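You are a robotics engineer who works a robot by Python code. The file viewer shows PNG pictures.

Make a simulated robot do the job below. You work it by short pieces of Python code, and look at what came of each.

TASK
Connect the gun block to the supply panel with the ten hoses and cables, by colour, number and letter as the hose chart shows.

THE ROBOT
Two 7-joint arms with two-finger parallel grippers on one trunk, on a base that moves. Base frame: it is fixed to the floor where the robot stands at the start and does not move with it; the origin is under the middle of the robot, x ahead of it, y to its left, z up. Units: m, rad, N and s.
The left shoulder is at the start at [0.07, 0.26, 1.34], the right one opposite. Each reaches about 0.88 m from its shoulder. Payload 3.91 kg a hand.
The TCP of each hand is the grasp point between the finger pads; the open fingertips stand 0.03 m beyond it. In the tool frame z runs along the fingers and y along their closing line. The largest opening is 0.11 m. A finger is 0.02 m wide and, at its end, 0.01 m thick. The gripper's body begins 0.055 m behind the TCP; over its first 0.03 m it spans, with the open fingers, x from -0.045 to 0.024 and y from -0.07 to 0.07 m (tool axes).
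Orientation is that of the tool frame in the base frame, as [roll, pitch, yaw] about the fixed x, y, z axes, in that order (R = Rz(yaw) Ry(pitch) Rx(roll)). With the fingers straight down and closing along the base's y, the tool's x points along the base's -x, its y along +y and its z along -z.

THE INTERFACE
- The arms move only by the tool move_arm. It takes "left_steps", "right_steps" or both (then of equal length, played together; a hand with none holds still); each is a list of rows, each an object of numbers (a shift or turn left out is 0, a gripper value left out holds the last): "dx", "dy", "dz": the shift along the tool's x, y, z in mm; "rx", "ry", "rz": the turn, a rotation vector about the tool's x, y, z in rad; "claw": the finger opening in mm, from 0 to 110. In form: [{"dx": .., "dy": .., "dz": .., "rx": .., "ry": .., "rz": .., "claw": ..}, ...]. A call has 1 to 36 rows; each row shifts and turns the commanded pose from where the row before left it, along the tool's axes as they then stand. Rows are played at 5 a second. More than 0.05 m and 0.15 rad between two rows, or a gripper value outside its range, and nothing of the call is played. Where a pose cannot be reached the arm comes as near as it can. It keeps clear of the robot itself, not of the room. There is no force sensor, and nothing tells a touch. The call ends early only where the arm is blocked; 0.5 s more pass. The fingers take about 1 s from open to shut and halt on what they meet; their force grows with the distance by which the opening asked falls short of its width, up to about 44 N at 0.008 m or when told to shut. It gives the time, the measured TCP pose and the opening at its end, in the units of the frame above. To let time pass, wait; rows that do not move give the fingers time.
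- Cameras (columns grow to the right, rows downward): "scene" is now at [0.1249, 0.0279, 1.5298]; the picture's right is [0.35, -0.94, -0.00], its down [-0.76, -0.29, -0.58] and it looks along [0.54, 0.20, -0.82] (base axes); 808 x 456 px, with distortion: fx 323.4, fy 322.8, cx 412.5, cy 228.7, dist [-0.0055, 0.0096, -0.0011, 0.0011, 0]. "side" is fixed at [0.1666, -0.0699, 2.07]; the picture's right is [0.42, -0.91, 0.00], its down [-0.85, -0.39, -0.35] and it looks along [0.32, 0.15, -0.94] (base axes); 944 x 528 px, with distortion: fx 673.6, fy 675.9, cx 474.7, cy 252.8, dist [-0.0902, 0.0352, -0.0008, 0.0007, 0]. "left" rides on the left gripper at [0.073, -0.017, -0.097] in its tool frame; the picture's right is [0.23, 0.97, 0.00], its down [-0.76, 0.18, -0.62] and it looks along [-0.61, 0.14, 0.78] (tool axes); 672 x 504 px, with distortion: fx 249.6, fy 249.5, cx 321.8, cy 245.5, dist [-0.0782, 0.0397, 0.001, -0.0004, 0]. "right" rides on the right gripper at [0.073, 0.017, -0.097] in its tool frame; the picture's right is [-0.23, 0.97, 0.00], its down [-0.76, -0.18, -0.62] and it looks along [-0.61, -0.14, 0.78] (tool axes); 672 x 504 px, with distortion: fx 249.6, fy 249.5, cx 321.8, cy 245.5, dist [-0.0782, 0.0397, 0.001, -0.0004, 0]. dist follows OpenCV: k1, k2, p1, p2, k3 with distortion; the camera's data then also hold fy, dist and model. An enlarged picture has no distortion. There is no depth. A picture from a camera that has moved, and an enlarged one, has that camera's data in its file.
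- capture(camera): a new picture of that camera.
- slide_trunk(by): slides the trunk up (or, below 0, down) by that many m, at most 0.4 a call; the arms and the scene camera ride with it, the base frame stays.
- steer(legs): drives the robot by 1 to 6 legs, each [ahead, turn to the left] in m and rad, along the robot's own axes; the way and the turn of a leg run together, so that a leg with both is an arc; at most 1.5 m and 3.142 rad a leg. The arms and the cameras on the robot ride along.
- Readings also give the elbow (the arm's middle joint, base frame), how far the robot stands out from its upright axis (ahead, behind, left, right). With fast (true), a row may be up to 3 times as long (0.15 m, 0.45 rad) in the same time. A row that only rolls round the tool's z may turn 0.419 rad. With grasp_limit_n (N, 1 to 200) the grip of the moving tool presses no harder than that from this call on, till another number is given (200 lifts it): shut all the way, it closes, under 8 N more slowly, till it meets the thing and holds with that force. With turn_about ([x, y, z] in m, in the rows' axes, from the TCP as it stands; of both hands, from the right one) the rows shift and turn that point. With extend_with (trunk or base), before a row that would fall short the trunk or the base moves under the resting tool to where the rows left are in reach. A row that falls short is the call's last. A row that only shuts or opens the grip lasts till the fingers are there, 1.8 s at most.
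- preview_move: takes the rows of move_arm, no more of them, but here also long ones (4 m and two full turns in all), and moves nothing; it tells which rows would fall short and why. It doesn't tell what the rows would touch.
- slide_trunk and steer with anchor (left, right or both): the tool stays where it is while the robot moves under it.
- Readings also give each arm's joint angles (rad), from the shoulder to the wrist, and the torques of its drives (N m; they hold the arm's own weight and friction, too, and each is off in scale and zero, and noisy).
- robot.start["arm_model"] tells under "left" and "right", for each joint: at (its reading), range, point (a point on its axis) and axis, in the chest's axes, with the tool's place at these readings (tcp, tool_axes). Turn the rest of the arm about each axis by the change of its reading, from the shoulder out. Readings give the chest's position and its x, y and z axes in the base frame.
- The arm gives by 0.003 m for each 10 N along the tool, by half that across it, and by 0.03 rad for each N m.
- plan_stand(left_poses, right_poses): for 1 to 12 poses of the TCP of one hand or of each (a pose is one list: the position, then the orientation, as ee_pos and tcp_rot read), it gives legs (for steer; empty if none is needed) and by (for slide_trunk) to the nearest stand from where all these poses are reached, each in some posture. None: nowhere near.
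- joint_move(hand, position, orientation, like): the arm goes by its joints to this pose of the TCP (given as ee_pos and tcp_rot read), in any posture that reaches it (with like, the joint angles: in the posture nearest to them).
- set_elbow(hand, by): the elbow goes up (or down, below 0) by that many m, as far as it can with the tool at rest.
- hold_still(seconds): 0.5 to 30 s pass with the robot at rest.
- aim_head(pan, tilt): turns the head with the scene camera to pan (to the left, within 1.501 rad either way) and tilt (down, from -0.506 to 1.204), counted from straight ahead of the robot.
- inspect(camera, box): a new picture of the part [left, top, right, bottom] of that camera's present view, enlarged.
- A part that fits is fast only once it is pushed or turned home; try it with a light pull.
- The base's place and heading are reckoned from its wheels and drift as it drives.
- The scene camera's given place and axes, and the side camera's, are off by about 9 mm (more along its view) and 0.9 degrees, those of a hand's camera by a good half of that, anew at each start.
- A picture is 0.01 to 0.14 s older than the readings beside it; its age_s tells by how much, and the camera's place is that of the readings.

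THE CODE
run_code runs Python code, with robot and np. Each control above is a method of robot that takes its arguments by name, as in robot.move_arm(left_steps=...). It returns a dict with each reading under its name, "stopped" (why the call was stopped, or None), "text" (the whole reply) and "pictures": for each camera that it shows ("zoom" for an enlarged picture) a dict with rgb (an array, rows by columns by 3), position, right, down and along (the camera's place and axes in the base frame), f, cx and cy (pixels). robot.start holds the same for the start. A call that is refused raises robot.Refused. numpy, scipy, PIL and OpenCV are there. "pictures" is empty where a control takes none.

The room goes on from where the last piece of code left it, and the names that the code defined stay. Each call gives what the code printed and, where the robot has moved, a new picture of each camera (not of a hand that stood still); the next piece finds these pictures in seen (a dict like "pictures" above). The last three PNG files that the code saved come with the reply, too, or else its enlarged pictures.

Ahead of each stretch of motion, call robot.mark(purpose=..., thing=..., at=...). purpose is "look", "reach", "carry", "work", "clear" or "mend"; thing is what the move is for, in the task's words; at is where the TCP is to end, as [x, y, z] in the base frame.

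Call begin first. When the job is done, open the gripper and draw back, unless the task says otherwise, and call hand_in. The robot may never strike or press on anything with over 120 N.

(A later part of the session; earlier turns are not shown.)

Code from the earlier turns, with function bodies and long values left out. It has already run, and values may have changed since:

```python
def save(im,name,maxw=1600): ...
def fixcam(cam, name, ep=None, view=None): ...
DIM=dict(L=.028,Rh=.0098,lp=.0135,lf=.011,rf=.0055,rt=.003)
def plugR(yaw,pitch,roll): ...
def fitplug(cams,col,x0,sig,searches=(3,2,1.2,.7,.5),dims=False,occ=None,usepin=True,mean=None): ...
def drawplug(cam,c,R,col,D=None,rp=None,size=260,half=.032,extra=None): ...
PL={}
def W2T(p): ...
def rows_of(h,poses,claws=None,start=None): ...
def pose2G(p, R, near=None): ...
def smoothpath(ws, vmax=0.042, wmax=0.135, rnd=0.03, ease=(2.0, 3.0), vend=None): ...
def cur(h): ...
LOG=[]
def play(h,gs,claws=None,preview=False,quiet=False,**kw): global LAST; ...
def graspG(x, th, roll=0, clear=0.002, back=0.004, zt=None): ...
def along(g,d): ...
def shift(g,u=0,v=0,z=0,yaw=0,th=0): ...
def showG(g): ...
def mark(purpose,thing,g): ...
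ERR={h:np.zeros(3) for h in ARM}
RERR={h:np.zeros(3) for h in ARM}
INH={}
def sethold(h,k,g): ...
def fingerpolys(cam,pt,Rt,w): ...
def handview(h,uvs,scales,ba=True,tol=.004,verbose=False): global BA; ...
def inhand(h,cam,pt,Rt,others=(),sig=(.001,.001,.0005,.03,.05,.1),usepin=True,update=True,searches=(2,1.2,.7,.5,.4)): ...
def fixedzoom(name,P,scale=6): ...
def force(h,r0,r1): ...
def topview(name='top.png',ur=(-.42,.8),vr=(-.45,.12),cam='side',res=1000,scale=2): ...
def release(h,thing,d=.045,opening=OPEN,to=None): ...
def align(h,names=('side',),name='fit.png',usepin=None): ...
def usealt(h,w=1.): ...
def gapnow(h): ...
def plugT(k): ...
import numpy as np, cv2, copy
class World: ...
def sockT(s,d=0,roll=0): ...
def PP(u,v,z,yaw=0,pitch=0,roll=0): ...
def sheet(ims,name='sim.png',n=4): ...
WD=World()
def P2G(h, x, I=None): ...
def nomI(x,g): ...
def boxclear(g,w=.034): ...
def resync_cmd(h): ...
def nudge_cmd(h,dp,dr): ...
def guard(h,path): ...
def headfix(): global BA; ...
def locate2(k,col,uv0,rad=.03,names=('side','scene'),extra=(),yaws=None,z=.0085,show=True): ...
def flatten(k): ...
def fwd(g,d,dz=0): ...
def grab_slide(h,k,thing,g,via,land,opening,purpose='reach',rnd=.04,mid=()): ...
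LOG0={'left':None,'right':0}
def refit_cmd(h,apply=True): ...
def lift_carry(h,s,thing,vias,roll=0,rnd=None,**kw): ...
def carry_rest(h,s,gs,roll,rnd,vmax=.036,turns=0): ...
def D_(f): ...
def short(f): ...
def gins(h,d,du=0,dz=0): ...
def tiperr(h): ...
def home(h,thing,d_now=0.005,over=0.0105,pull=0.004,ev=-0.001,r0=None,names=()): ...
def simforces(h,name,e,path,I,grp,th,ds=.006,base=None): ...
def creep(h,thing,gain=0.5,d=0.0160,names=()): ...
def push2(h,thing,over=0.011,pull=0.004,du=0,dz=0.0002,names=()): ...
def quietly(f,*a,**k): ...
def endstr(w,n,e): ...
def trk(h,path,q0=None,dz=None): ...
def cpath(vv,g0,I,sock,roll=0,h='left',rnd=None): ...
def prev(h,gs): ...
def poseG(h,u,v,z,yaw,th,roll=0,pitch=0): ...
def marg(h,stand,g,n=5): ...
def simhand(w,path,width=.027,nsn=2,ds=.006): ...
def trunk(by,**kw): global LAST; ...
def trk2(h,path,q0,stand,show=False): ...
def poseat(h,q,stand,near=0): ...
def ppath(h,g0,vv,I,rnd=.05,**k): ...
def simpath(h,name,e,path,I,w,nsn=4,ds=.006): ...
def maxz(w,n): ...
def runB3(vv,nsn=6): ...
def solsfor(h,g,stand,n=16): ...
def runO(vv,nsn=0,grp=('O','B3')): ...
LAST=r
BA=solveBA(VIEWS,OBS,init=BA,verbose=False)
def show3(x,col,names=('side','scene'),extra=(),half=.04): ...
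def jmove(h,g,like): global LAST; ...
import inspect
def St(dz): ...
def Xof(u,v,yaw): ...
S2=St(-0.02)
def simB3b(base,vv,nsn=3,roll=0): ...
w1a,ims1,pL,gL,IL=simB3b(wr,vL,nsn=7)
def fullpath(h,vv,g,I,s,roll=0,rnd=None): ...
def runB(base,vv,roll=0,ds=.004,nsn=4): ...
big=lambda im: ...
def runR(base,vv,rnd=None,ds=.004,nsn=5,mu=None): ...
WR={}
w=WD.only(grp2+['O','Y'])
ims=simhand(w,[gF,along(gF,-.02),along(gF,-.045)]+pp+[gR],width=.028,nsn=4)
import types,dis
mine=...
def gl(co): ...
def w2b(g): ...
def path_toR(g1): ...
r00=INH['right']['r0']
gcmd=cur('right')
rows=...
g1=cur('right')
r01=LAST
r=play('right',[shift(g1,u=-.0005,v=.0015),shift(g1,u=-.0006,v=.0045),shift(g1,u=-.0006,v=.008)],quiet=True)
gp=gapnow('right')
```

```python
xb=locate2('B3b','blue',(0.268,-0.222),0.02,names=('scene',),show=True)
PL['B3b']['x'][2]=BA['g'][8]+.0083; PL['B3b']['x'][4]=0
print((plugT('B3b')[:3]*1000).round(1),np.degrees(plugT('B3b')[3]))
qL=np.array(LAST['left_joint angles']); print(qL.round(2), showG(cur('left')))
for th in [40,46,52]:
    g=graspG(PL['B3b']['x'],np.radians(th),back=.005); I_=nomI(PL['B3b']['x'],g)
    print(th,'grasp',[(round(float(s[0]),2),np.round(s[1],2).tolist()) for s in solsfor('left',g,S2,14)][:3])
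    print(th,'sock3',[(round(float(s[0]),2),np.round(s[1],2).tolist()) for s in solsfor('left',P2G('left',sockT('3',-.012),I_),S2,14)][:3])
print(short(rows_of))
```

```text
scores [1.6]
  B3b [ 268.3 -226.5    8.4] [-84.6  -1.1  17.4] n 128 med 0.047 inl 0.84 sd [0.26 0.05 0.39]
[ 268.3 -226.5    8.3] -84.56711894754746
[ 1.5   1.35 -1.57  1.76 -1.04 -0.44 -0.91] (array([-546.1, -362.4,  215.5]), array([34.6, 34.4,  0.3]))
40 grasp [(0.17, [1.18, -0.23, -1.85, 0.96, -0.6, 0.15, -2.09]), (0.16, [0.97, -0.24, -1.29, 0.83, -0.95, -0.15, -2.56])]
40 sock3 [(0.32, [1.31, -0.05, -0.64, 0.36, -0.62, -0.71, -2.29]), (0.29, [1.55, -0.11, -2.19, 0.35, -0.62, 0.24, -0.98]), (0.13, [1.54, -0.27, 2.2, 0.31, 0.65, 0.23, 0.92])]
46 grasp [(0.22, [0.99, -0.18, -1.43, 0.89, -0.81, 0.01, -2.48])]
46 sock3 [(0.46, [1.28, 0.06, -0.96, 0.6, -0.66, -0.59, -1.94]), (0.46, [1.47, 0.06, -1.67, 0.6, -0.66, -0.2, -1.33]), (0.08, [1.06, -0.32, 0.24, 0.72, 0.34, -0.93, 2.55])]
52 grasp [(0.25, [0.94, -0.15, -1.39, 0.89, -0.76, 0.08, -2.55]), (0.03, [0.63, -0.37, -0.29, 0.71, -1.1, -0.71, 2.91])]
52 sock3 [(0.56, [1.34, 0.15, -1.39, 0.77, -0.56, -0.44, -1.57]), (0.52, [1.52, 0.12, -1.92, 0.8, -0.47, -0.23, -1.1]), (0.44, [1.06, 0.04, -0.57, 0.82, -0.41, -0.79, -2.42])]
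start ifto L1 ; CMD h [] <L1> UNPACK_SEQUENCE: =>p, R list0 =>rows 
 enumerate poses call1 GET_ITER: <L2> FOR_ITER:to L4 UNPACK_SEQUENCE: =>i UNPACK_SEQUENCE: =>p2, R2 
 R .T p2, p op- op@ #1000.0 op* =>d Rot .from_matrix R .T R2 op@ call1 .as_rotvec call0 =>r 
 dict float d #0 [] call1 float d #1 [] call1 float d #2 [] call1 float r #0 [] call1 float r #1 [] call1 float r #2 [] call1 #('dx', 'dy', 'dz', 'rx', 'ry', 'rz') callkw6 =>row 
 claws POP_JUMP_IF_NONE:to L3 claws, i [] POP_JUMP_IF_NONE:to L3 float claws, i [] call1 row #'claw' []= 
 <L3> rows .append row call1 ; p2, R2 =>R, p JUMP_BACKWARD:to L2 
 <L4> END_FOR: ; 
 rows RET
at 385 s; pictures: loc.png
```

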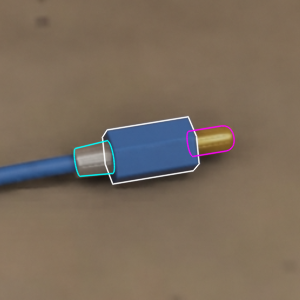

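```python
thL=np.radians(50)
gL=graspG(PL['B3b']['x'],thL,back=.005); IL=nomI(PL['B3b']['x'],gL)
gl0=cur('left'); LP=lambda *a: poseG('left',*a)
ways={
 'A':[LP(-0.40,-0.22,0.26,0,40),LP(-0.15,-0.13,0.27,-40,46),LP(0.08,-0.22,0.21,-78,50),along(gL,-.09)],
 'B':[LP(-0.42,-0.30,0.19,-30,42),LP(-0.12,-0.28,0.16,-80,48),LP(0.12,-0.27,0.13,-85,50),along(gL,-.075)],
 'C':[LP(-0.38,-0.26,0.22,-20,42),LP(-0.10,-0.22,0.21,-70,48),LP(0.12,-0.26,0.14,-85,50),along(gL,-.075)],
}
WP={}
for k,v in ways.items():
    WP[k]=smoothpath([gl0]+v+[along(gL,-.042)],rnd=[.08,.08,.05,.02],ease=(2,3.5))
    print(k,len(WP[k]),end=' '); b,m,q=trk2('left',WP[k],qL,S2,show=True); print('    ',b,m,q.round(2))
    qgL=q
cv={
 'a':[PP(0.25,-0.24,0.06,-85),PP(0.13,-0.29,0.19,-70),PP(-0.06,-0.24,0.26,-30),PP(-0.145,-0.07,0.22,0)],
 'b':[PP(0.25,-0.24,0.06,-85),PP(0.13,-0.27,0.18,-75),PP(-0.05,-0.17,0.25,-45),PP(-0.145,-0.05,0.22,-5)],
 'c':[PP(0.25,-0.24,0.06,-85),PP(0.12,-0.27,0.17,-80),PP(-0.10,-0.20,0.23,-50),PP(-0.145,-0.05,0.22,-5)],
}
for k,v in cv.items():
    p=cpath(v,gL,IL,'3',0,'left'); print(k,len(p),end=' '); b,m,q=trk2('left',p,qgL,S2,show=True); print('    ',b,m,q.round(2))
g6=cur('right'); RP=lambda *a: poseG('right',*a)
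pk=smoothpath([along(g6,-.045),RP(0.10,-0.06,0.28,0,43),RP(0.36,-0.06,0.28,0,40),RP(0.62,-0.13,0.26,-15,38)],rnd=.07,ease=(1.5,3))
print(len(pk),trk2('right',pk,np.array(LAST['right_joint angles']),S2,show=True))
```

```text
A 25 5:0.44 5:0.45 5:0.47 5:0.52 5:0.58 5:0.64 5:0.69 5:0.73 5:0.75 2:0.72 2:0.57 2:0.42 2:0.37
     0 2:0.37 [ 1.14 -0.03 -1.72  1.15 -0.54  0.16 -2.18]
B 28 5:0.46 5:0.58 5:0.68 5:0.73 5:0.73 5:0.73 5:0.72 5:0.70 5:0.70 5:0.73 5:0.76 2:0.70 2:0.50 2:0.38
     0 2:0.37 [ 1.12 -0.03 -1.69  1.15 -0.57  0.15 -2.21]
C 26 5:0.46 5:0.54 5:0.62 5:0.66 4:0.68 4:0.67 5:0.70 5:0.70 5:0.73 5:0.76 2:0.69 2:0.50 2:0.38
     0 2:0.37 [ 1.13 -0.03 -1.7   1.15 -0.56  0.15 -2.2 ]
a 24 2:0.27 2:0.40 2:0.56 4:0.65 4:0.46 4:0.35 4:0.30 4:0.44 5:0.58 5:0.65 2:0.75 2:0.66
     0 2:0.27 [ 1.39  0.25 -1.51  1.   -0.63 -0.48 -1.36]
b 23 2:0.27 2:0.40 2:0.56 2:0.71 4:0.63 4:0.62 4:0.66 5:0.69 5:0.69 5:0.72 2:0.70 2:0.65
     0 2:0.27 [ 1.36  0.25 -1.45  0.99 -0.64 -0.51 -1.41]
c 24 2:0.27 2:0.40 2:0.57 2:0.73 4:0.66 4:0.63 4:0.63 4:0.69 5:0.72 5:0.69 2:0.76 2:0.66
     0 2:0.27 [ 1.36  0.25 -1.44  0.99 -0.64 -0.51 -1.42]
2:0.34 5:0.19 5:0.22 5:0.29 5:0.34 5:0.32 5:0.28 5:0.23 5:0.21
18 (0, '5:0.19', array([ 2.02751245,  1.49472872, -1.93643253,  2.02277481, -1.2623147 , -0.48653096, -0.63539866]))
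at 385 s; pictures: none, as the robot has not moved
```

```python
release('right','red hose at panel socket 6',d=.045,opening=32)
pk=smoothpath([cur('right'),RP(0.10,-0.06,0.28,0,43),RP(0.36,-0.06,0.28,0,40),RP(0.62,-0.11,0.25,-15,36)],rnd=.07,ease=(1.5,3))
guard('right',pk)
t=prev('right',pk); print(t)
if 'every row' in str(t):
    mark('clear','red hose at panel socket 6',pk[-1])
    r=play('right',pk); print(r['right_elbow'])
```

```text
margins 5:0.33 5:0.15 5:0.21 5:0.29 5:0.28 5:0.26 5:0.25
every row is in reach
right t=390.7 stopped None err(table mm) [ 1.4  0.4 -1.4] rot mrad [0.3 6.3 2.5] grip 32.1 q [ 2.16  1.44 -2.13  1.92 -1.19 -0.43 -0.68]
[0.4749, -0.4423, 1.3437]
at 391 s; pictures: scene, right, side
```

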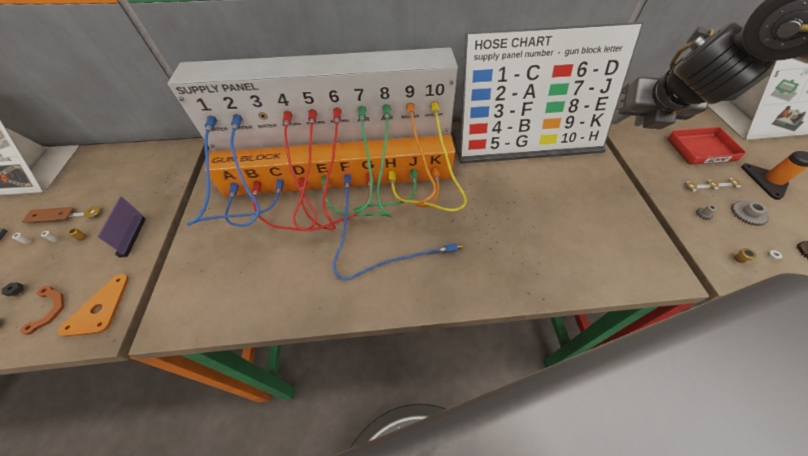

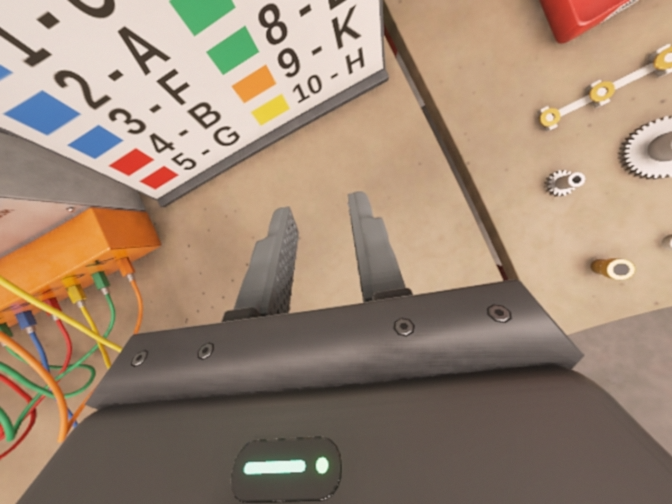

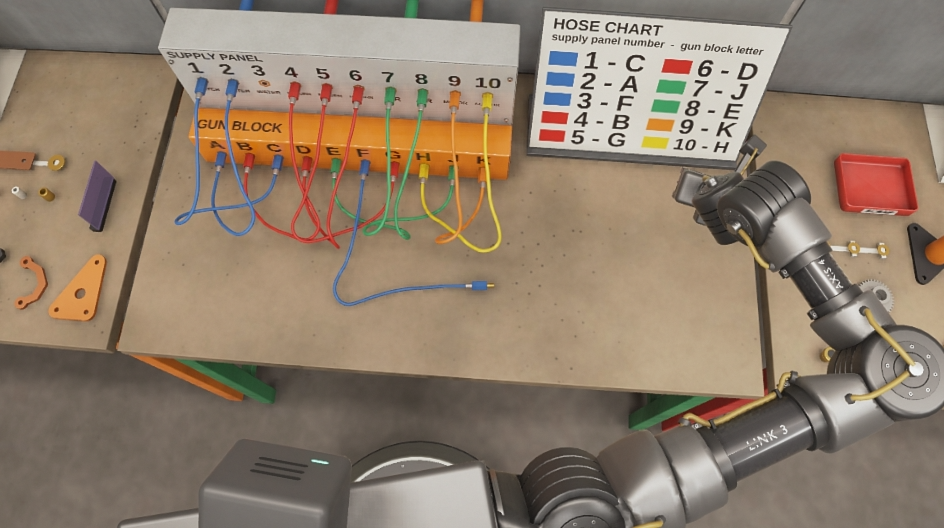

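```python
headfix()
xb=locate2('B3b','blue',(0.268,-0.2265),0.008,names=('side','scene'),show=True)
print(np.degrees(PL['B3b']['x'][4:6]))
topview('top.png',ur=(-0.35,0.45),vr=(-0.4,0.1),res=1500)
WD.merge(WR['b'].only(['R3','R2','R1','G1','G2','B3']))
print(endstr(WD,'B3',1))
gL=graspG(PL['B3b']['x'],thL,back=.005); IL=nomI(PL['B3b']['x'],gL)
pL=smoothpath([cur('left'),LP(-0.42,-0.30,0.19,-30,42),LP(-0.12,-0.285,0.165,-80,48),LP(0.12,-0.275,0.13,-85,50),along(gL,-.075),along(gL,-.042)],rnd=[.08,.08,.05,.02],ease=(2,3.5))
w=WD.only(['R3','R2','R1','G1','G2','B3','O','Y','B1','B2']); ims=simhand(w,pL[8:]+[gL],width=.032,nsn=4)
sheet(ims); print(endstr(w,'B3',1))
```

```text
scores [1.59, 1.63]
Traceback (most recent call last):
  File "code249", line 2, in <module>
    xb=locate2('B3b','blue',(0.268,-0.2265),0.008,names=('side','scene'),show=True)
TypeError: 'function' object is not subscriptable
at 391 s; pictures: 1046_zoom.png, 1047_zoom.png, 1049_zoom.png
```

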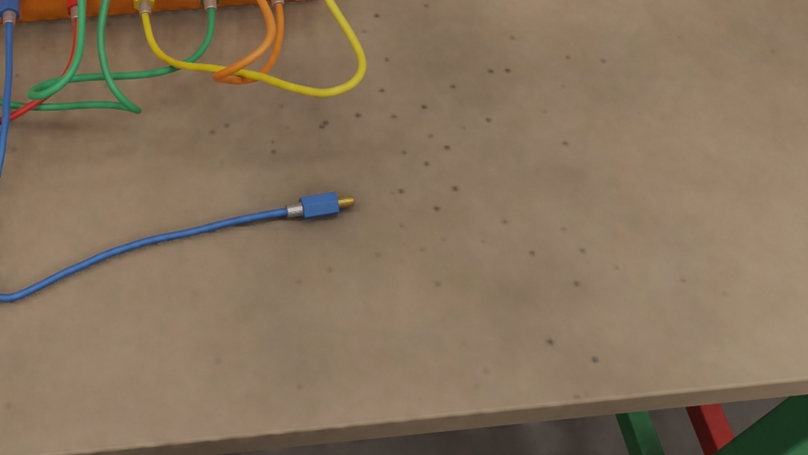

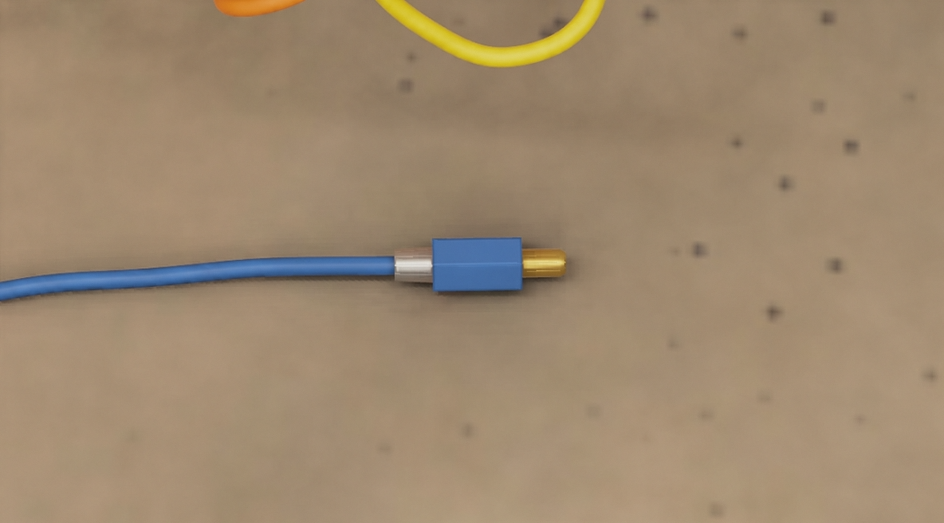

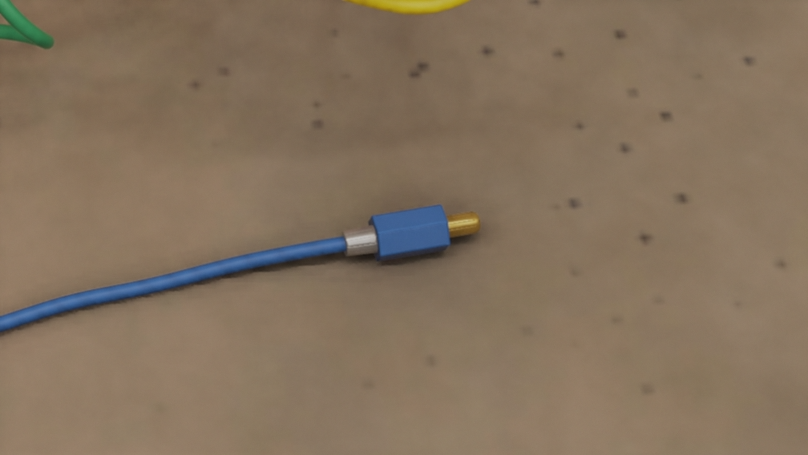

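```python
mine2=set('LP RP ways WP cv gl0 qL qgL pk E0 RE0 r00 r01 gcmd rows gp g1 gRc t I_ use fns mine gl k_ v_ n_ path_toR'.split())
fns={k:v for k,v in list(globals().items()) if isinstance(v,types.FunctionType)}
fns.update({'World.'+k:v for k,v in vars(World).items() if isinstance(v,types.FunctionType)})
use={}
for k_,v_ in fns.items():
    if k_ in mine or k_ in mine2: continue
    for n_ in gl(v_.__code__)&mine2: use.setdefault(n_,[]).append(k_)
print(use)
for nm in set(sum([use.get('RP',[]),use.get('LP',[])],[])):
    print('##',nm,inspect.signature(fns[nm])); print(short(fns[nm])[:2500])
```

```text
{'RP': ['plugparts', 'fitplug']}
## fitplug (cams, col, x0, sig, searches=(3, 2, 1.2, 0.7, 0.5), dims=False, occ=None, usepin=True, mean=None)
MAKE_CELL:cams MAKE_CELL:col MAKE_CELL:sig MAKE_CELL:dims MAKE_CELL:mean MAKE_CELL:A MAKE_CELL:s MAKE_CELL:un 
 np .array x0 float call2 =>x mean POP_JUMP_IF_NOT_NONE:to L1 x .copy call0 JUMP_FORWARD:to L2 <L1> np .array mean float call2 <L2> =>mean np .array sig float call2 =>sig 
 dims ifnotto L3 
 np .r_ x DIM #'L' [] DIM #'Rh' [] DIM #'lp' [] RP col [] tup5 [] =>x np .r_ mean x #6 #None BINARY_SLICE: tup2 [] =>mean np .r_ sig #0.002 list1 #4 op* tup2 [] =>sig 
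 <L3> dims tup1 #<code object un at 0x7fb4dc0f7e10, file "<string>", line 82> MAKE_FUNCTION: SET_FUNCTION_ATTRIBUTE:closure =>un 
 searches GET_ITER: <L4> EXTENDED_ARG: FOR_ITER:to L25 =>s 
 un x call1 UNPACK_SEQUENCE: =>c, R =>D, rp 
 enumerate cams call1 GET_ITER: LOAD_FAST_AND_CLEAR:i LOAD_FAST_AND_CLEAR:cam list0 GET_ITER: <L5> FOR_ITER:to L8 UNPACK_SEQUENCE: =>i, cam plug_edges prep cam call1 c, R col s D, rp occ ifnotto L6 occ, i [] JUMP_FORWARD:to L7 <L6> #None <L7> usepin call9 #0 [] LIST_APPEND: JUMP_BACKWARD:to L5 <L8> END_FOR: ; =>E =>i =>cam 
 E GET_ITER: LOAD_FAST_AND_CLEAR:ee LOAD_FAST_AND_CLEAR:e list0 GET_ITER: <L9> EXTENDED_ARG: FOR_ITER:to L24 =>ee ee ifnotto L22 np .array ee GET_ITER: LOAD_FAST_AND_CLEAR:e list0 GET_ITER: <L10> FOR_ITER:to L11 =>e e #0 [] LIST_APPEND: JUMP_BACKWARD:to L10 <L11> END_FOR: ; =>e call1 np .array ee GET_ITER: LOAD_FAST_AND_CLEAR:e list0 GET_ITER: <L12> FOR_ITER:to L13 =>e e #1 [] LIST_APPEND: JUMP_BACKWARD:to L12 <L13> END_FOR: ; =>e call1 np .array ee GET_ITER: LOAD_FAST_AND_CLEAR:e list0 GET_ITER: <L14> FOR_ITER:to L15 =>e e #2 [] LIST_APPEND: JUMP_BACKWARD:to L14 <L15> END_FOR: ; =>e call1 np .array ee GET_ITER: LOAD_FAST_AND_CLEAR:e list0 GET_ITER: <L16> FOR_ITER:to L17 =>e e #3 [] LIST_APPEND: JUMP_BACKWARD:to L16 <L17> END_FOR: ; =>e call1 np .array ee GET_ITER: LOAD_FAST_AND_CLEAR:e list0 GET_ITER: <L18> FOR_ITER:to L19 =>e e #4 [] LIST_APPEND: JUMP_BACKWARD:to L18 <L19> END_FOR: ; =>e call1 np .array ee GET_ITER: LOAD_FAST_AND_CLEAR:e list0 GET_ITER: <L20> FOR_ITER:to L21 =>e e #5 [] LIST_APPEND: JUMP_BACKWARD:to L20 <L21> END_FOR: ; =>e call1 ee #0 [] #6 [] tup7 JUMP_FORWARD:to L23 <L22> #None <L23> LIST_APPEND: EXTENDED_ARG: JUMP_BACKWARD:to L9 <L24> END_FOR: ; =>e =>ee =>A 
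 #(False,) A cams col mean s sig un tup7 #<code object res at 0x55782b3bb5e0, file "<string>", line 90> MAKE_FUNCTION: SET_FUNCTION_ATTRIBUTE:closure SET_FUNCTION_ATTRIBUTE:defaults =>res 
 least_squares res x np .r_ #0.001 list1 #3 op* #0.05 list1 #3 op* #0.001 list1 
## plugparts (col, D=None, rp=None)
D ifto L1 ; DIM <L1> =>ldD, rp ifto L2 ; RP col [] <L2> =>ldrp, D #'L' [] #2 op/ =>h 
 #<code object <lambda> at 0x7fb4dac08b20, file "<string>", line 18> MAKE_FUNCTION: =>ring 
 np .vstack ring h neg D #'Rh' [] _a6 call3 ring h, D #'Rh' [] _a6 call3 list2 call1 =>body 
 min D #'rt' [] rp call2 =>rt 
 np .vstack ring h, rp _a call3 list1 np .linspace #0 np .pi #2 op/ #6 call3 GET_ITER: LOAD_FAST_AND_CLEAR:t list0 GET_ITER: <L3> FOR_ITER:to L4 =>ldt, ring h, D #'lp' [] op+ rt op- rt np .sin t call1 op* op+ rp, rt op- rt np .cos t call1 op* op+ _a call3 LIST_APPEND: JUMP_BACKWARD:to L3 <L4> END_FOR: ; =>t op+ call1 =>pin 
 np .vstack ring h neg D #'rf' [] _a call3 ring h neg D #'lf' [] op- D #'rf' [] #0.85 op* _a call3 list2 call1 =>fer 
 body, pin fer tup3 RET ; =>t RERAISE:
at 391 s; pictures: none, as the robot has not moved
```

```python
import gc
cand=[o for o in gc.get_objects() if isinstance(o,dict) and 'blue' in o and 'red' in o and len(o)<8]
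for o in cand:
    try:
        if all(np.isscalar(v) for v in o.values()): print(o)
    except Exception: pass
RPose=RP
RP={'blue':.0044,'red':.0044,'green':.0044,'orange':.0044,'yellow':.0044}
xb=locate2('B3b','blue',(0.268,-0.2265),0.008,names=('side','scene'),show=True)
cs=[fixcam(fixedzoom(n_,PL['B3b']['x'][:3]),n_) for n_ in ('side','scene')]
o=fitplug(cs,'blue',PL['B3b']['x'][:6],(.002,.002,.002,.05,.05,.2),dims=True)
xx=o[0] if isinstance(o,tuple) else o
print(np.round(np.array(xx)[6:]*1000,2), np.degrees(np.array(xx)[3:6]).round(1), (W2T(np.array(xx)[:3])*1000).round(1))
```

```text
scores [1.59, 1.63]
  B3b [ 267.9 -226.3    7.9] [-84.7  -0.4  16.1] n 271 med 0.038 inl 0.85 sd [0.06 0.05 0.15]
[27.97  8.29 13.84  4.39] [-63.7  -1.2 -10.9] [ 268.  -227.4   11.4]
at 391 s; pictures: loc.png
```

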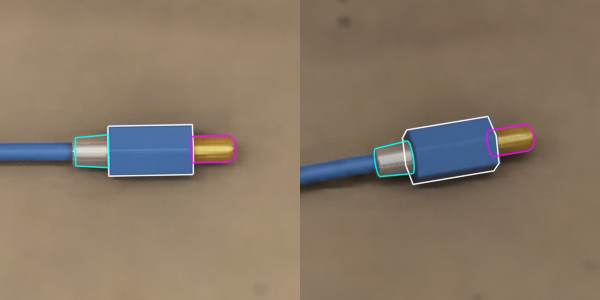

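```python
PL['B3b']['x'][2]=BA['g'][8]+.0088; PL['B3b']['x'][4]=0
topview('top.png',ur=(-0.35,0.45),vr=(-0.4,0.1),res=1500)
WD.merge(WR['b'].only(['R3','R2','R1','G1','G2','B3']))
print(endstr(WD,'B3',1))
gL=graspG(PL['B3b']['x'],thL,back=.005); IL=nomI(PL['B3b']['x'],gL)
pL=smoothpath([cur('left'),LP(-0.42,-0.30,0.19,-30,42),LP(-0.12,-0.285,0.165,-80,48),LP(0.12,-0.275,0.13,-85,50),along(gL,-.075),along(gL,-.042)],rnd=[.08,.08,.05,.02],ease=(2,3.5))
w=WD.only(['R3','R2','R1','G1','G2','B3','O','Y','B1','B2']); ims=simhand(w,pL[8:]+[gL],width=.032,nsn=4)
sheet(ims); print(endstr(w,'B3',1))
print(prev('left',pL+[gL]))
print(short(inhand)); print(short(plugR))
```

```text
( 259 -218   8) yaw  -88 pit  -0
  hand forces [2.5, 0.2, 0.2, 0.2, 0.2, 0.2, 0.2, 0.2, 0.2, 0.2, 0.2, 0.2, 0.2, 0.2, 0.2, 0.2, 0.2, 0.2, 0.2, 0.2]
( 255 -219   8) yaw  -90 pit  -0
every row is in reach
INH h [] =>I x_of pt, Rt I #'c' [] op@ op+ Rt, I #'R' [] op@ call2 =>x0 LAST h #'_grip_width' op+ [] =>w 
 cam list1 list others call1 op+ =>cams fingerpolys cam, pt Rt, w call4 list1 others GET_ITER: LOAD_FAST_AND_CLEAR:c list0 GET_ITER: <L1> FOR_ITER:to L2 =>c fingerpolys c, pt Rt, w call4 bodypolys c, pt Rt call3 op+ LIST_APPEND: JUMP_BACKWARD:to L1 <L2> END_FOR: ; =>c op+ =>occ 
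 fitplug cams, I #'col' [] x0, sig searches, occ usepin #('searches', 'occ', 'usepin') callkw7 UNPACK_SEQUENCE: =>x =>inf 
 inf #'un' [] #None #2 BINARY_SLICE: UNPACK_SEQUENCE: =>c =>R #<code object <lambda> at 0x7fb4dafef110, file "<string>", line 31> MAKE_FUNCTION: =>tip 
 print #'  in-hand shift(table mm)' c, x0 #None #3 BINARY_SLICE: op- tf call0 #1 [] op@ #1000.0 op* .round #2 call1 #'deg' np .degrees x #3 #None BINARY_SLICE: x0 #3 #None BINARY_SLICE: op- call1 .round #1 call1 #'y_tool %.2f' c, pt op- Rt #None #None BUILD_SLICE: #1 tup2 [] op@ #1000.0 op* op% #'n' inf #'n' [] #'med %.3f inl %.2f' inf #'med' [] inf #'inl' [] tup2 op% #'sd' inf #'sd' [] #None #3 BINARY_SLICE: #1000.0 op* .round #2 call1 np .degrees inf #'sd' [] #3 #None BINARY_SLICE: call1 .round #1 call1 call11 ; 
 update ifnotto L3 Rt .T c, pt op- op@ I #'c' []= Rt .T R op@ I #'R' []= 
 <L3> inf I #'fit' []= c, x0 #None #3 BINARY_SLICE: op- I #'shift' []= c R cams GET_ITER: LOAD_FAST_AND_CLEAR:cm list0 GET_ITER: <L4> FOR_ITER:to L5 =>cm drawplug cm c R I #'col' [] #300 #0.036 #('size', 'half') callkw6 LIST_APPEND: JUMP_BACKWARD:to L4 <L5> END_FOR: ; =>cm tup3 RET ; =>c RERAISE: ; =>cm RERAISE:
Rot .from_euler #'ZYX' yaw, pitch neg roll list3 call2 .as_matrix call0 RET
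at 391 s; pictures: scene, side, top.png, sim.png
```

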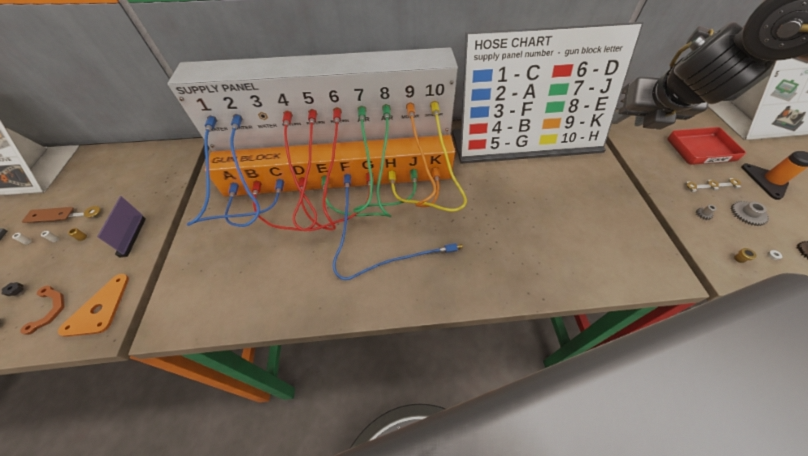

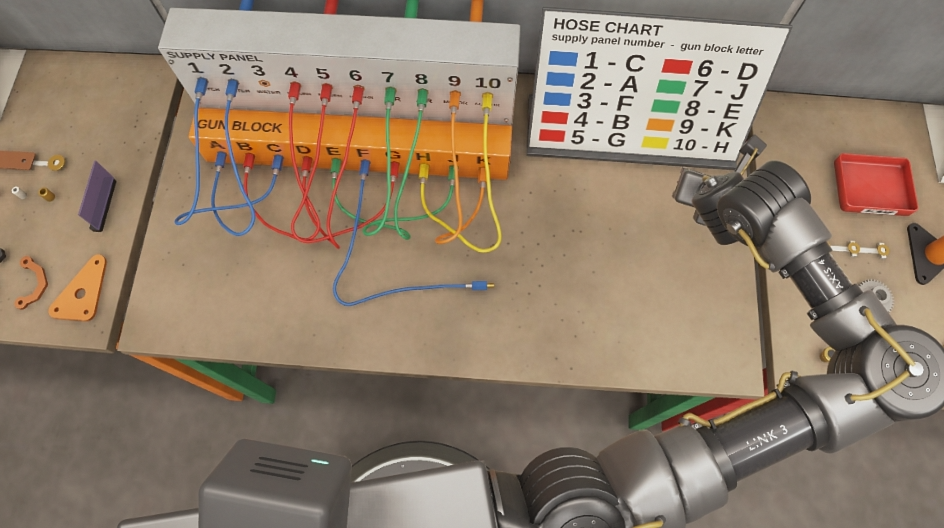

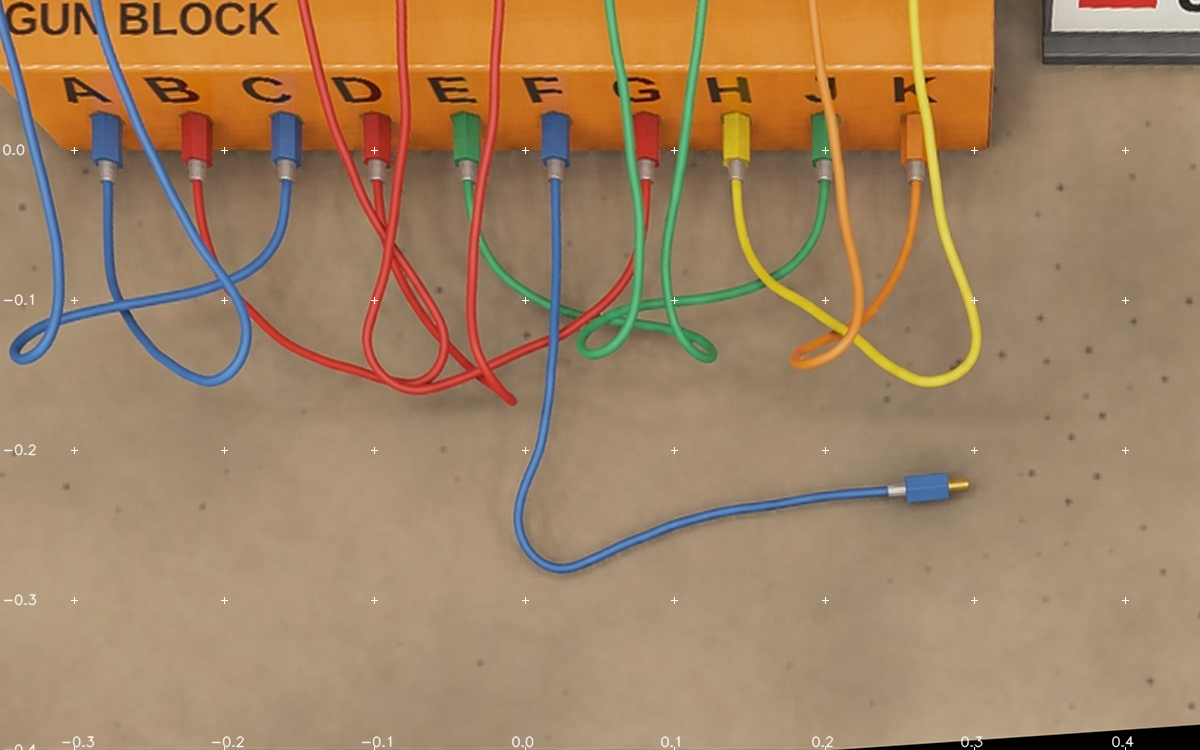

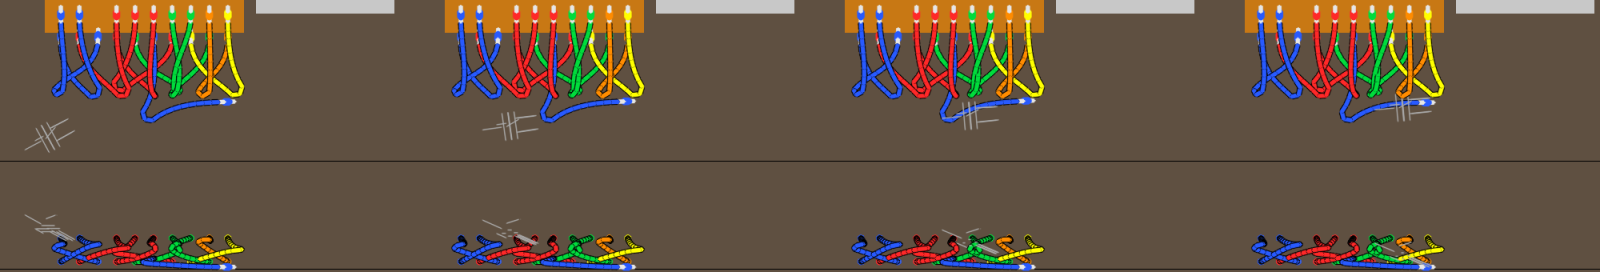

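```python
ERR['left'][:]=0; RERR['left'][:]=0; LOG0['left']=len(LOG)
guard('left',pL)
mark('reach','blue hose 3-F, panel end',gL)
r=play('left',pL)
refit_cmd('left')
cams,pt,Rt_=handview('left',[(325,185),(150,60),(100,170),(230,40)],[4.5,2.6,2.6,2.6])
xk=PL['B3b']['x'].copy()
xa=locate2('B3b','blue',(0.268,-0.2263),0.006,names=(),extra=[cams[0]],show=True)
print((W2T(xk[:3])*1000).round(1), (plugT('B3b')[:3]*1000).round(1), showG(cur('left')), showG(along(gL,-.042)))
```

```text
margins 5:0.44 5:0.62 5:0.72 5:0.73 4:0.71 4:0.71 4:0.71 4:0.79 2:0.49 2:0.36 2:0.36
left t=396.7 stopped None err(table mm) [3.4 5.5 1.6] rot mrad [4.6 3.1 0.1] grip 32.2 q [ 1.14 -0.06 -1.72  1.13 -0.55  0.17 -2.2 ]
  cmd offset 1 [3.4 5.5 1.6] [4.6 3.1 0.1]
  view L128 [] 2 marks
  true-cmd [-1.5 -1.4 -0. ] [-0.1  1.3  0.3]
  scores [1.58]
  B3b [ 268.7 -227.2    8.6] [-83.8   0.2   1.9] n 84 med 0.073 inl 0.89 sd [0.14 0.3  0.39]
[ 267.9 -226.3    8.8] [ 268.7 -227.2    8.6] (array([ 218.9, -225.6,   57.1]), array([-84.7,  49.8,   0.3])) (array([ 215.6, -231.1,   55.5]), array([-84.7,  50. ,   0. ]))
at 397 s; pictures: scene, left, side, loc.png
```

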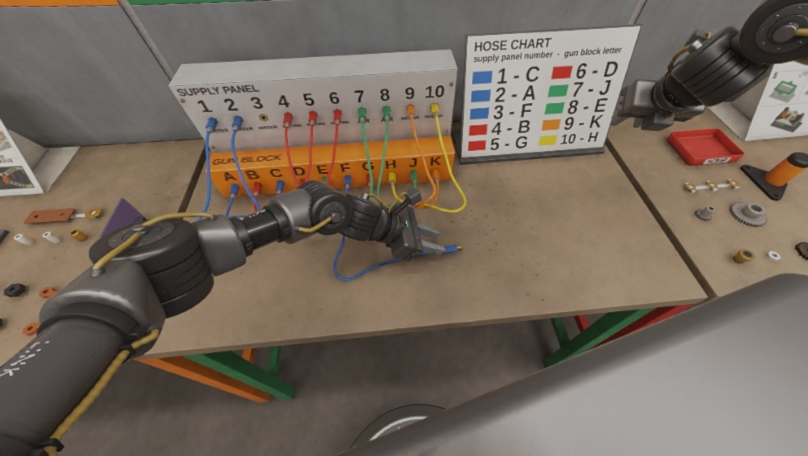

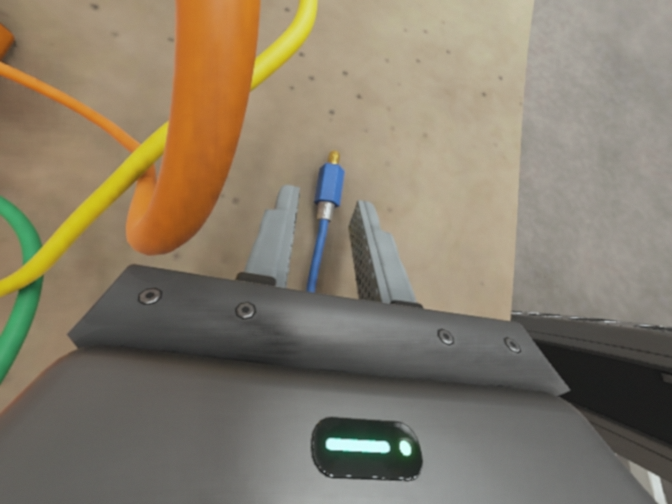

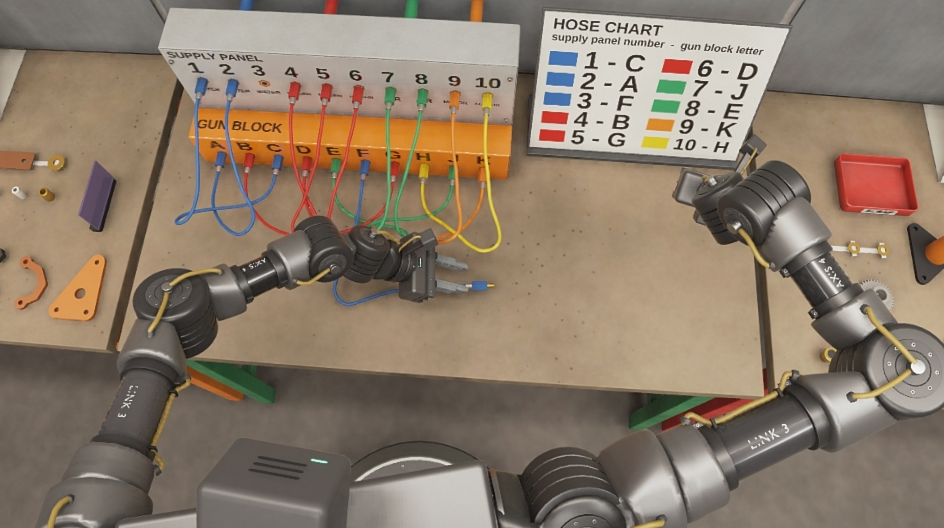

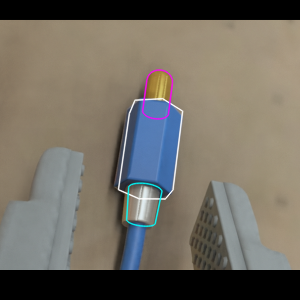

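```python
for rl in [16,30,-16]:
    xs=xk.copy()[:6]; xs[5]=np.radians(rl)
    xx,inf=fitplug([cams[0]],'blue',xs,(.002,.002,.0003,.03,.02,.15))
    print(rl,(W2T(xx[:3])*1000).round(1),np.degrees([xx[3]-BA['g'][2],xx[4],xx[5]]).round(1),inf['n'],round(inf['med'],3),round(inf['inl'],2))
    if rl==16: xh=xx.copy(); c_,R_=inf['un'][:2]; im1=drawplug(cams[0],c_,R_,'blue',size=500,half=.03)
save(im1,'fit.png')
```

```text
16 [ 268.5 -226.8    8.6] [-84.8   0.3  16.5] 149 0.044 0.98
30 [ 268.5 -226.8    8.5] [-84.8   0.3  17.1] 150 0.045 0.99
-16 [ 268.5 -226.8    8.6] [-84.7   0.5 -41.4] 148 0.046 1.0
at 397 s; pictures: fit.png
```

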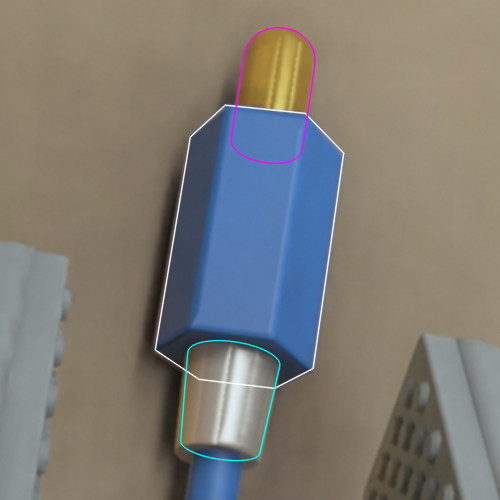

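```python
x=PL['B3b']['x']; x[:6]=xh[:6]; x[:3]=(xh[:3]*.6+xk[:3]*.4); x[2]=BA['g'][8]+.0088; x[4]=0
gL=graspG(x,thL,back=.005,clear=.002)
gLc=gL.copy(); gLc[:3]-=.7*ERR['left']
off=cur('left')-along(gLc,-.042)
mark('reach','blue hose 3-F, panel end',gL)
rows=[along(gLc,-d)+off*k_ for d,k_ in ((.029,.4),(.016,0),(.006,0),(.0015,0),(0,0))]
r=play('left',rows+[gLc],[None]*5+[0])
sethold('left','B3b',gL)
cams,pt,Rt_=handview('left',[(325,205)],[4])
for rl in [30,15,0]:
    xs=x.copy()[:6]; xs[5]=np.radians(rl)
    xs[:3]-=((xs[:3]-pt)@Rt_[:,1])*Rt_[:,1]
    xx,inf=fitplug([cams[0]],'blue',xs,(.001,.001,.0005,.01,.02,.1),occ=[fingerpolys(cams[0],pt,Rt_,LAST['left_grip_width'])])
    print(rl,(W2T(xx[:3])*1000).round(1),np.degrees([xx[3]-BA['g'][2],xx[4],xx[5]]).round(1),inf['n'],round(inf['med'],3),round(inf['inl'],2),(Rt_.T@(xx[:3]-pt)*1000).round(2))
    if rl==30: xg=xx.copy(); c_,R_=inf['un'][:2]; im1=drawplug(cams[0],c_,R_,'blue',size=500,half=.03)
save(im1,'fit.png')
```

```text
left t=398.7 stopped None err(table mm) [-3.3 -3.7 -0.9] rot mrad [-3.8  2.3 -0.6] grip 15.4 q [ 1.09 -0.15 -1.75  0.98 -0.52  0.2  -2.23]
  view L129 [] 0 marks
  true-cmd [-3.  -3.4 -1. ] [-2.2  1.5  0.4]
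30 [ 268.8 -228.9    8.8] [-84.4   0.2  27.9] 66 0.043 1.0 [ 0.06  0.13 29.83]
15 [ 268.8 -228.9    8.7] [-84.4   0.1  26.6] 66 0.047 1.0 [ 0.04  0.15 29.91]
0 [ 268.7 -228.7    8.9] [-84.8   0.1  10.6] 60 0.063 0.92 [ 0.14 -0.07 29.69]
at 399 s; pictures: scene, left, side, fit.png
```

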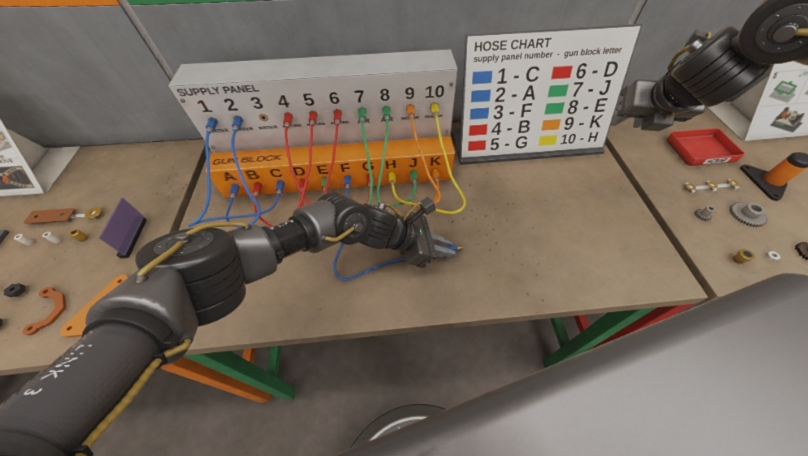

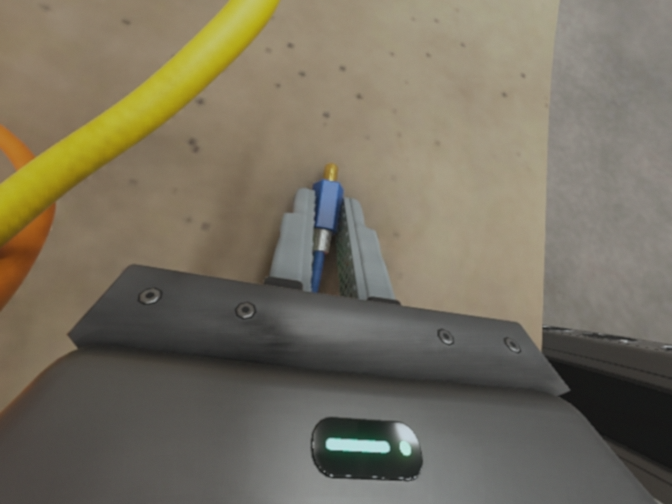

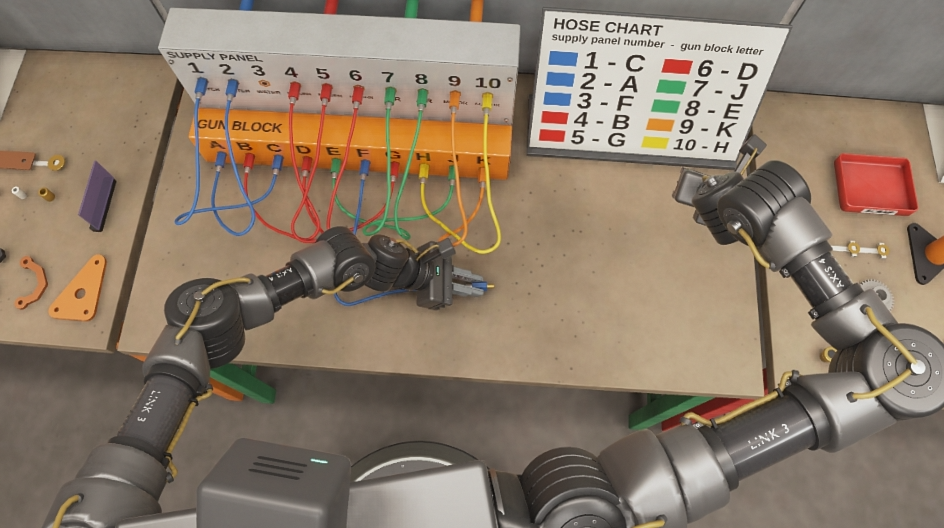

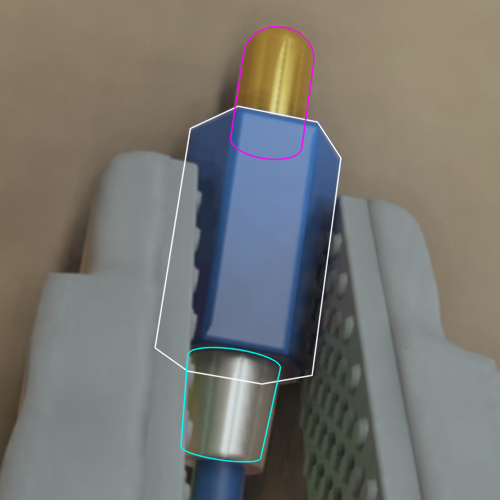

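```python
I=INH['left']
I['c']=Rt_.T@(xg[:3]-pt)
R30=Rt_.T@plugR(xg[3],xg[4],np.radians(29))
gt=pose2G(pt,Rt_,near=xg[3]); R0=Rt_.T@plugR(xg[3],xg[4],gt[5])
I['R']=R0
print((I['c']*1000).round(2), np.degrees(np.arctan2(R0[2,0],R0[0,0])).round(1), np.degrees(R0[1,0]).round(2))
refit_cmd('left'); ERR['left'][:]=0; RERR['left'][:]=0
print(showG(cur('left')))
cvs={
 'c':[PP(0.258,-0.25,0.055,-85),PP(0.13,-0.30,0.17,-78),PP(-0.08,-0.23,0.24,-45),PP(-0.145,-0.05,0.22,-4)],
 'd':[PP(0.258,-0.25,0.055,-85),PP(0.15,-0.29,0.21,-72),PP(-0.02,-0.18,0.30,-38),PP(-0.14,-0.045,0.23,-4)],
}
al=[]
qL=np.array(LAST['left_joint angles'])
for k,v in cvs.items():
    p=fullpath('left',v,cur('left'),I,'3',0,[.04,.06,.06,.04]); print(k,len(p),trk2('left',p,qL,S2,show=True)[:2])
    w=WD.only(['B3','R1','R2','R3','G1','G2','B1','O'])
    ims,fs=simpath('left','B3',1,p,I,w,nsn=6,ds=.004); print(fs)
    al+=[i[:, :330] for i in ims]
    print(prev('left',p[:-3]))
sheet(al,n=6)
```

```text
[ 0.06  0.13 29.83] 49.7 -0.32
  cmd offset 2 [-1.7 -1.9 -0.5] [-2.1  1.4 -0.5]
(array([ 247.3, -229.4,   28.5]), array([-84.8,  49.9,  -0.1]))
2:0.27 2:0.40 2:0.57 4:0.68 4:0.53 4:0.47 4:0.45 4:0.53 5:0.68 5:0.67 2:0.76 2:0.67 2:0.63 2:0.59
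c 27 (0, '2:0.27')
[7.8, 0.2, 0.2, 0.2, 0.2, 0.2, 0.3, 0.4, 0.5, 0.5, 0.5, 0.5, 0.5, 0.5, 0.5, 0.5, 0.5, 0.5, 0.6, 0.6, 0.6, 0.6, 0.6, 0.6, 0.6, 0.7, 0.7]
every row is in reach
2:0.27 2:0.40 2:0.54 2:0.66 4:0.52 4:0.49 4:0.51 5:0.58 5:0.62 5:0.66 2:0.76 2:0.67 2:0.63 2:0.59
d 27 (0, '2:0.27')
[7.8, 0.2, 0.2, 0.2, 0.2, 0.2, 0.2, 0.2, 0.3, 0.4, 0.4, 0.4, 0.4, 0.4, 0.4, 0.4, 0.4, 0.5, 0.5, 0.5, 0.5, 0.6, 0.6, 0.6, 0.6, 0.6, 0.6]
every row is in reach
at 399 s; pictures: scene, side, sim.png
```

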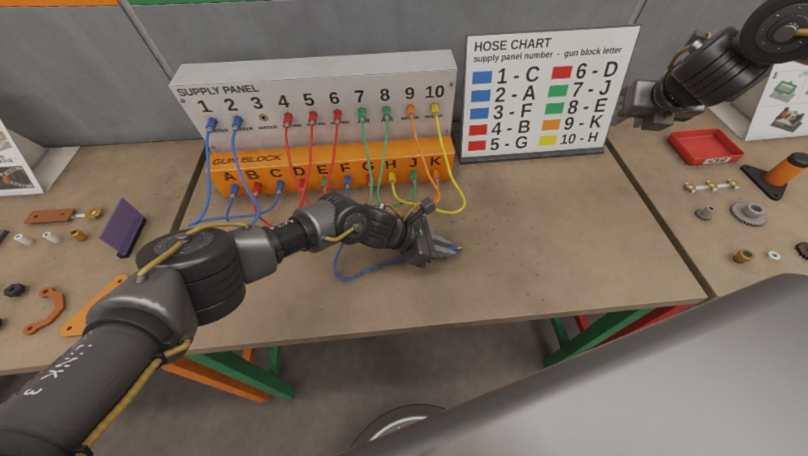

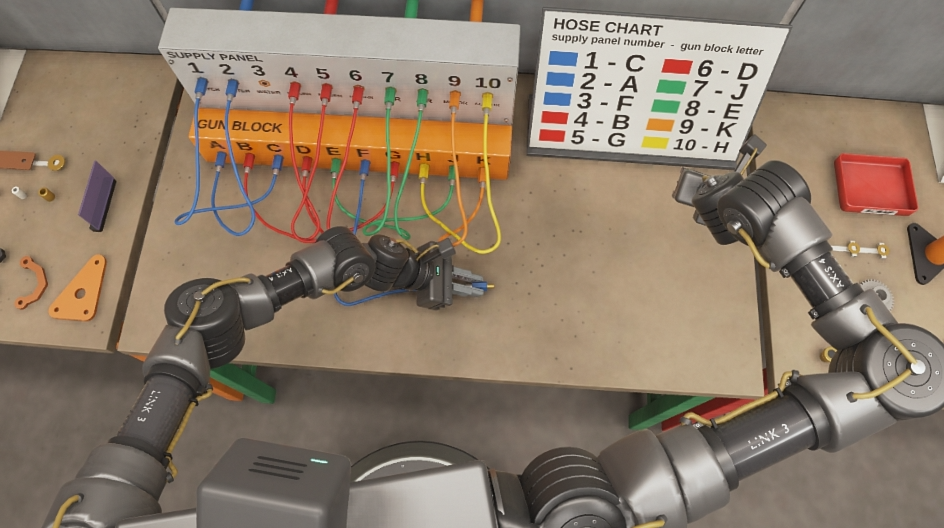

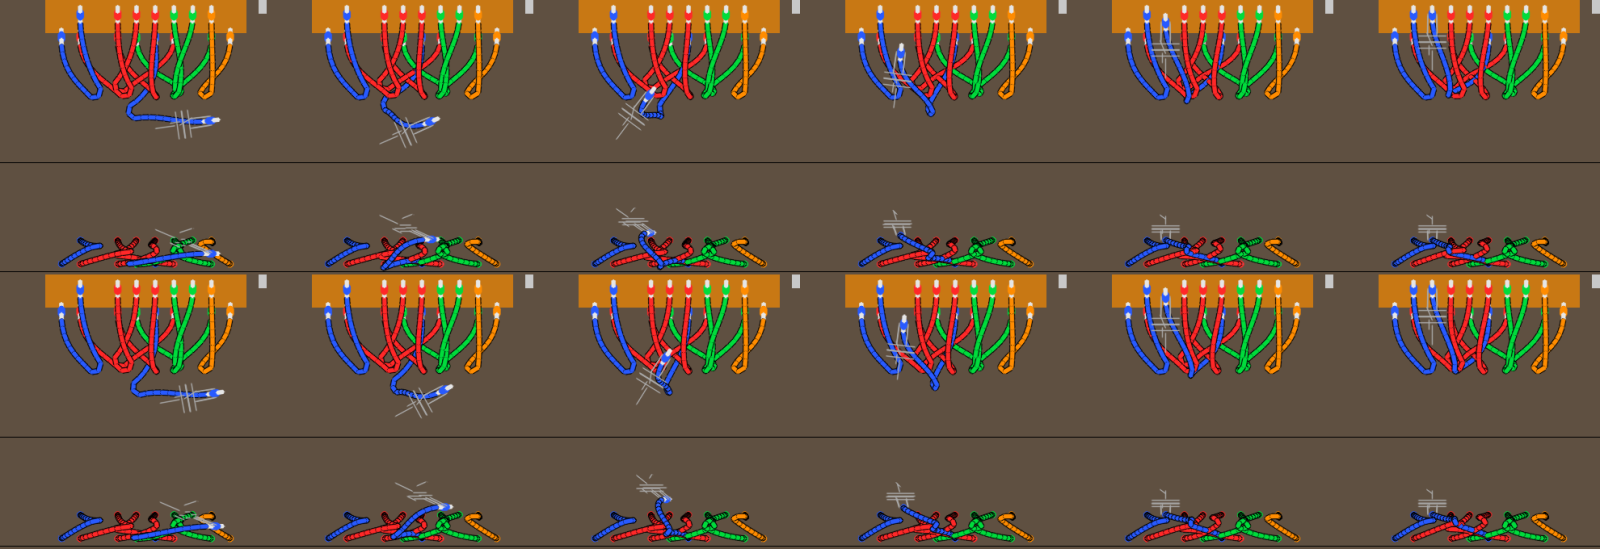

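```python
vL=[PP(0.26,-0.262,0.048,-85),PP(0.15,-0.295,0.21,-72),PP(-0.02,-0.18,0.295,-38),PP(-0.142,-0.045,0.225,-3)]
ok=lift_carry('left','3','blue hose to panel socket 3',vL,0,[.04,.06,.06,.04])
if ok:
    INH['left']['R']=R30
    align('left',names=()); print(tiperr('left')*1000)
```

```text
margins 2:0.27 2:0.39 2:0.60 4:0.51 4:0.49 5:0.58 5:0.62 2:0.76 2:0.65 2:0.65
left t=404.6 stopped None err(table mm) [-3.5 -1.9 -3.6] rot mrad [-1.1 -5.6 -0.8] grip 15.4 q [ 1.4   0.26 -1.56  1.02 -0.62 -0.46 -1.32]
  view L130 ['3'] 0 marks
  true-cmd [-4.  -2.3 -4.3] [-0.9 -4.8  0.1]
  tip-socket u -3.92 z -4.28, face gap 22.77, yaw 0.0 pitch -0.1
  in-hand shift(table mm) [ 0.13 -0.09 -0.04] deg [-0.1  0.3 -0.1] y_tool 0.26 n 66 med 0.071 inl 0.89 sd [0.18 0.08 0.28] [0.3 0.4 1.2]
  tip-socket u -3.73 z -4.17, face gap 22.86, yaw -0.1 pitch 0.3
[4.01659529 4.2350756 ]
at 405 s; pictures: scene, left, side, fit.png
```

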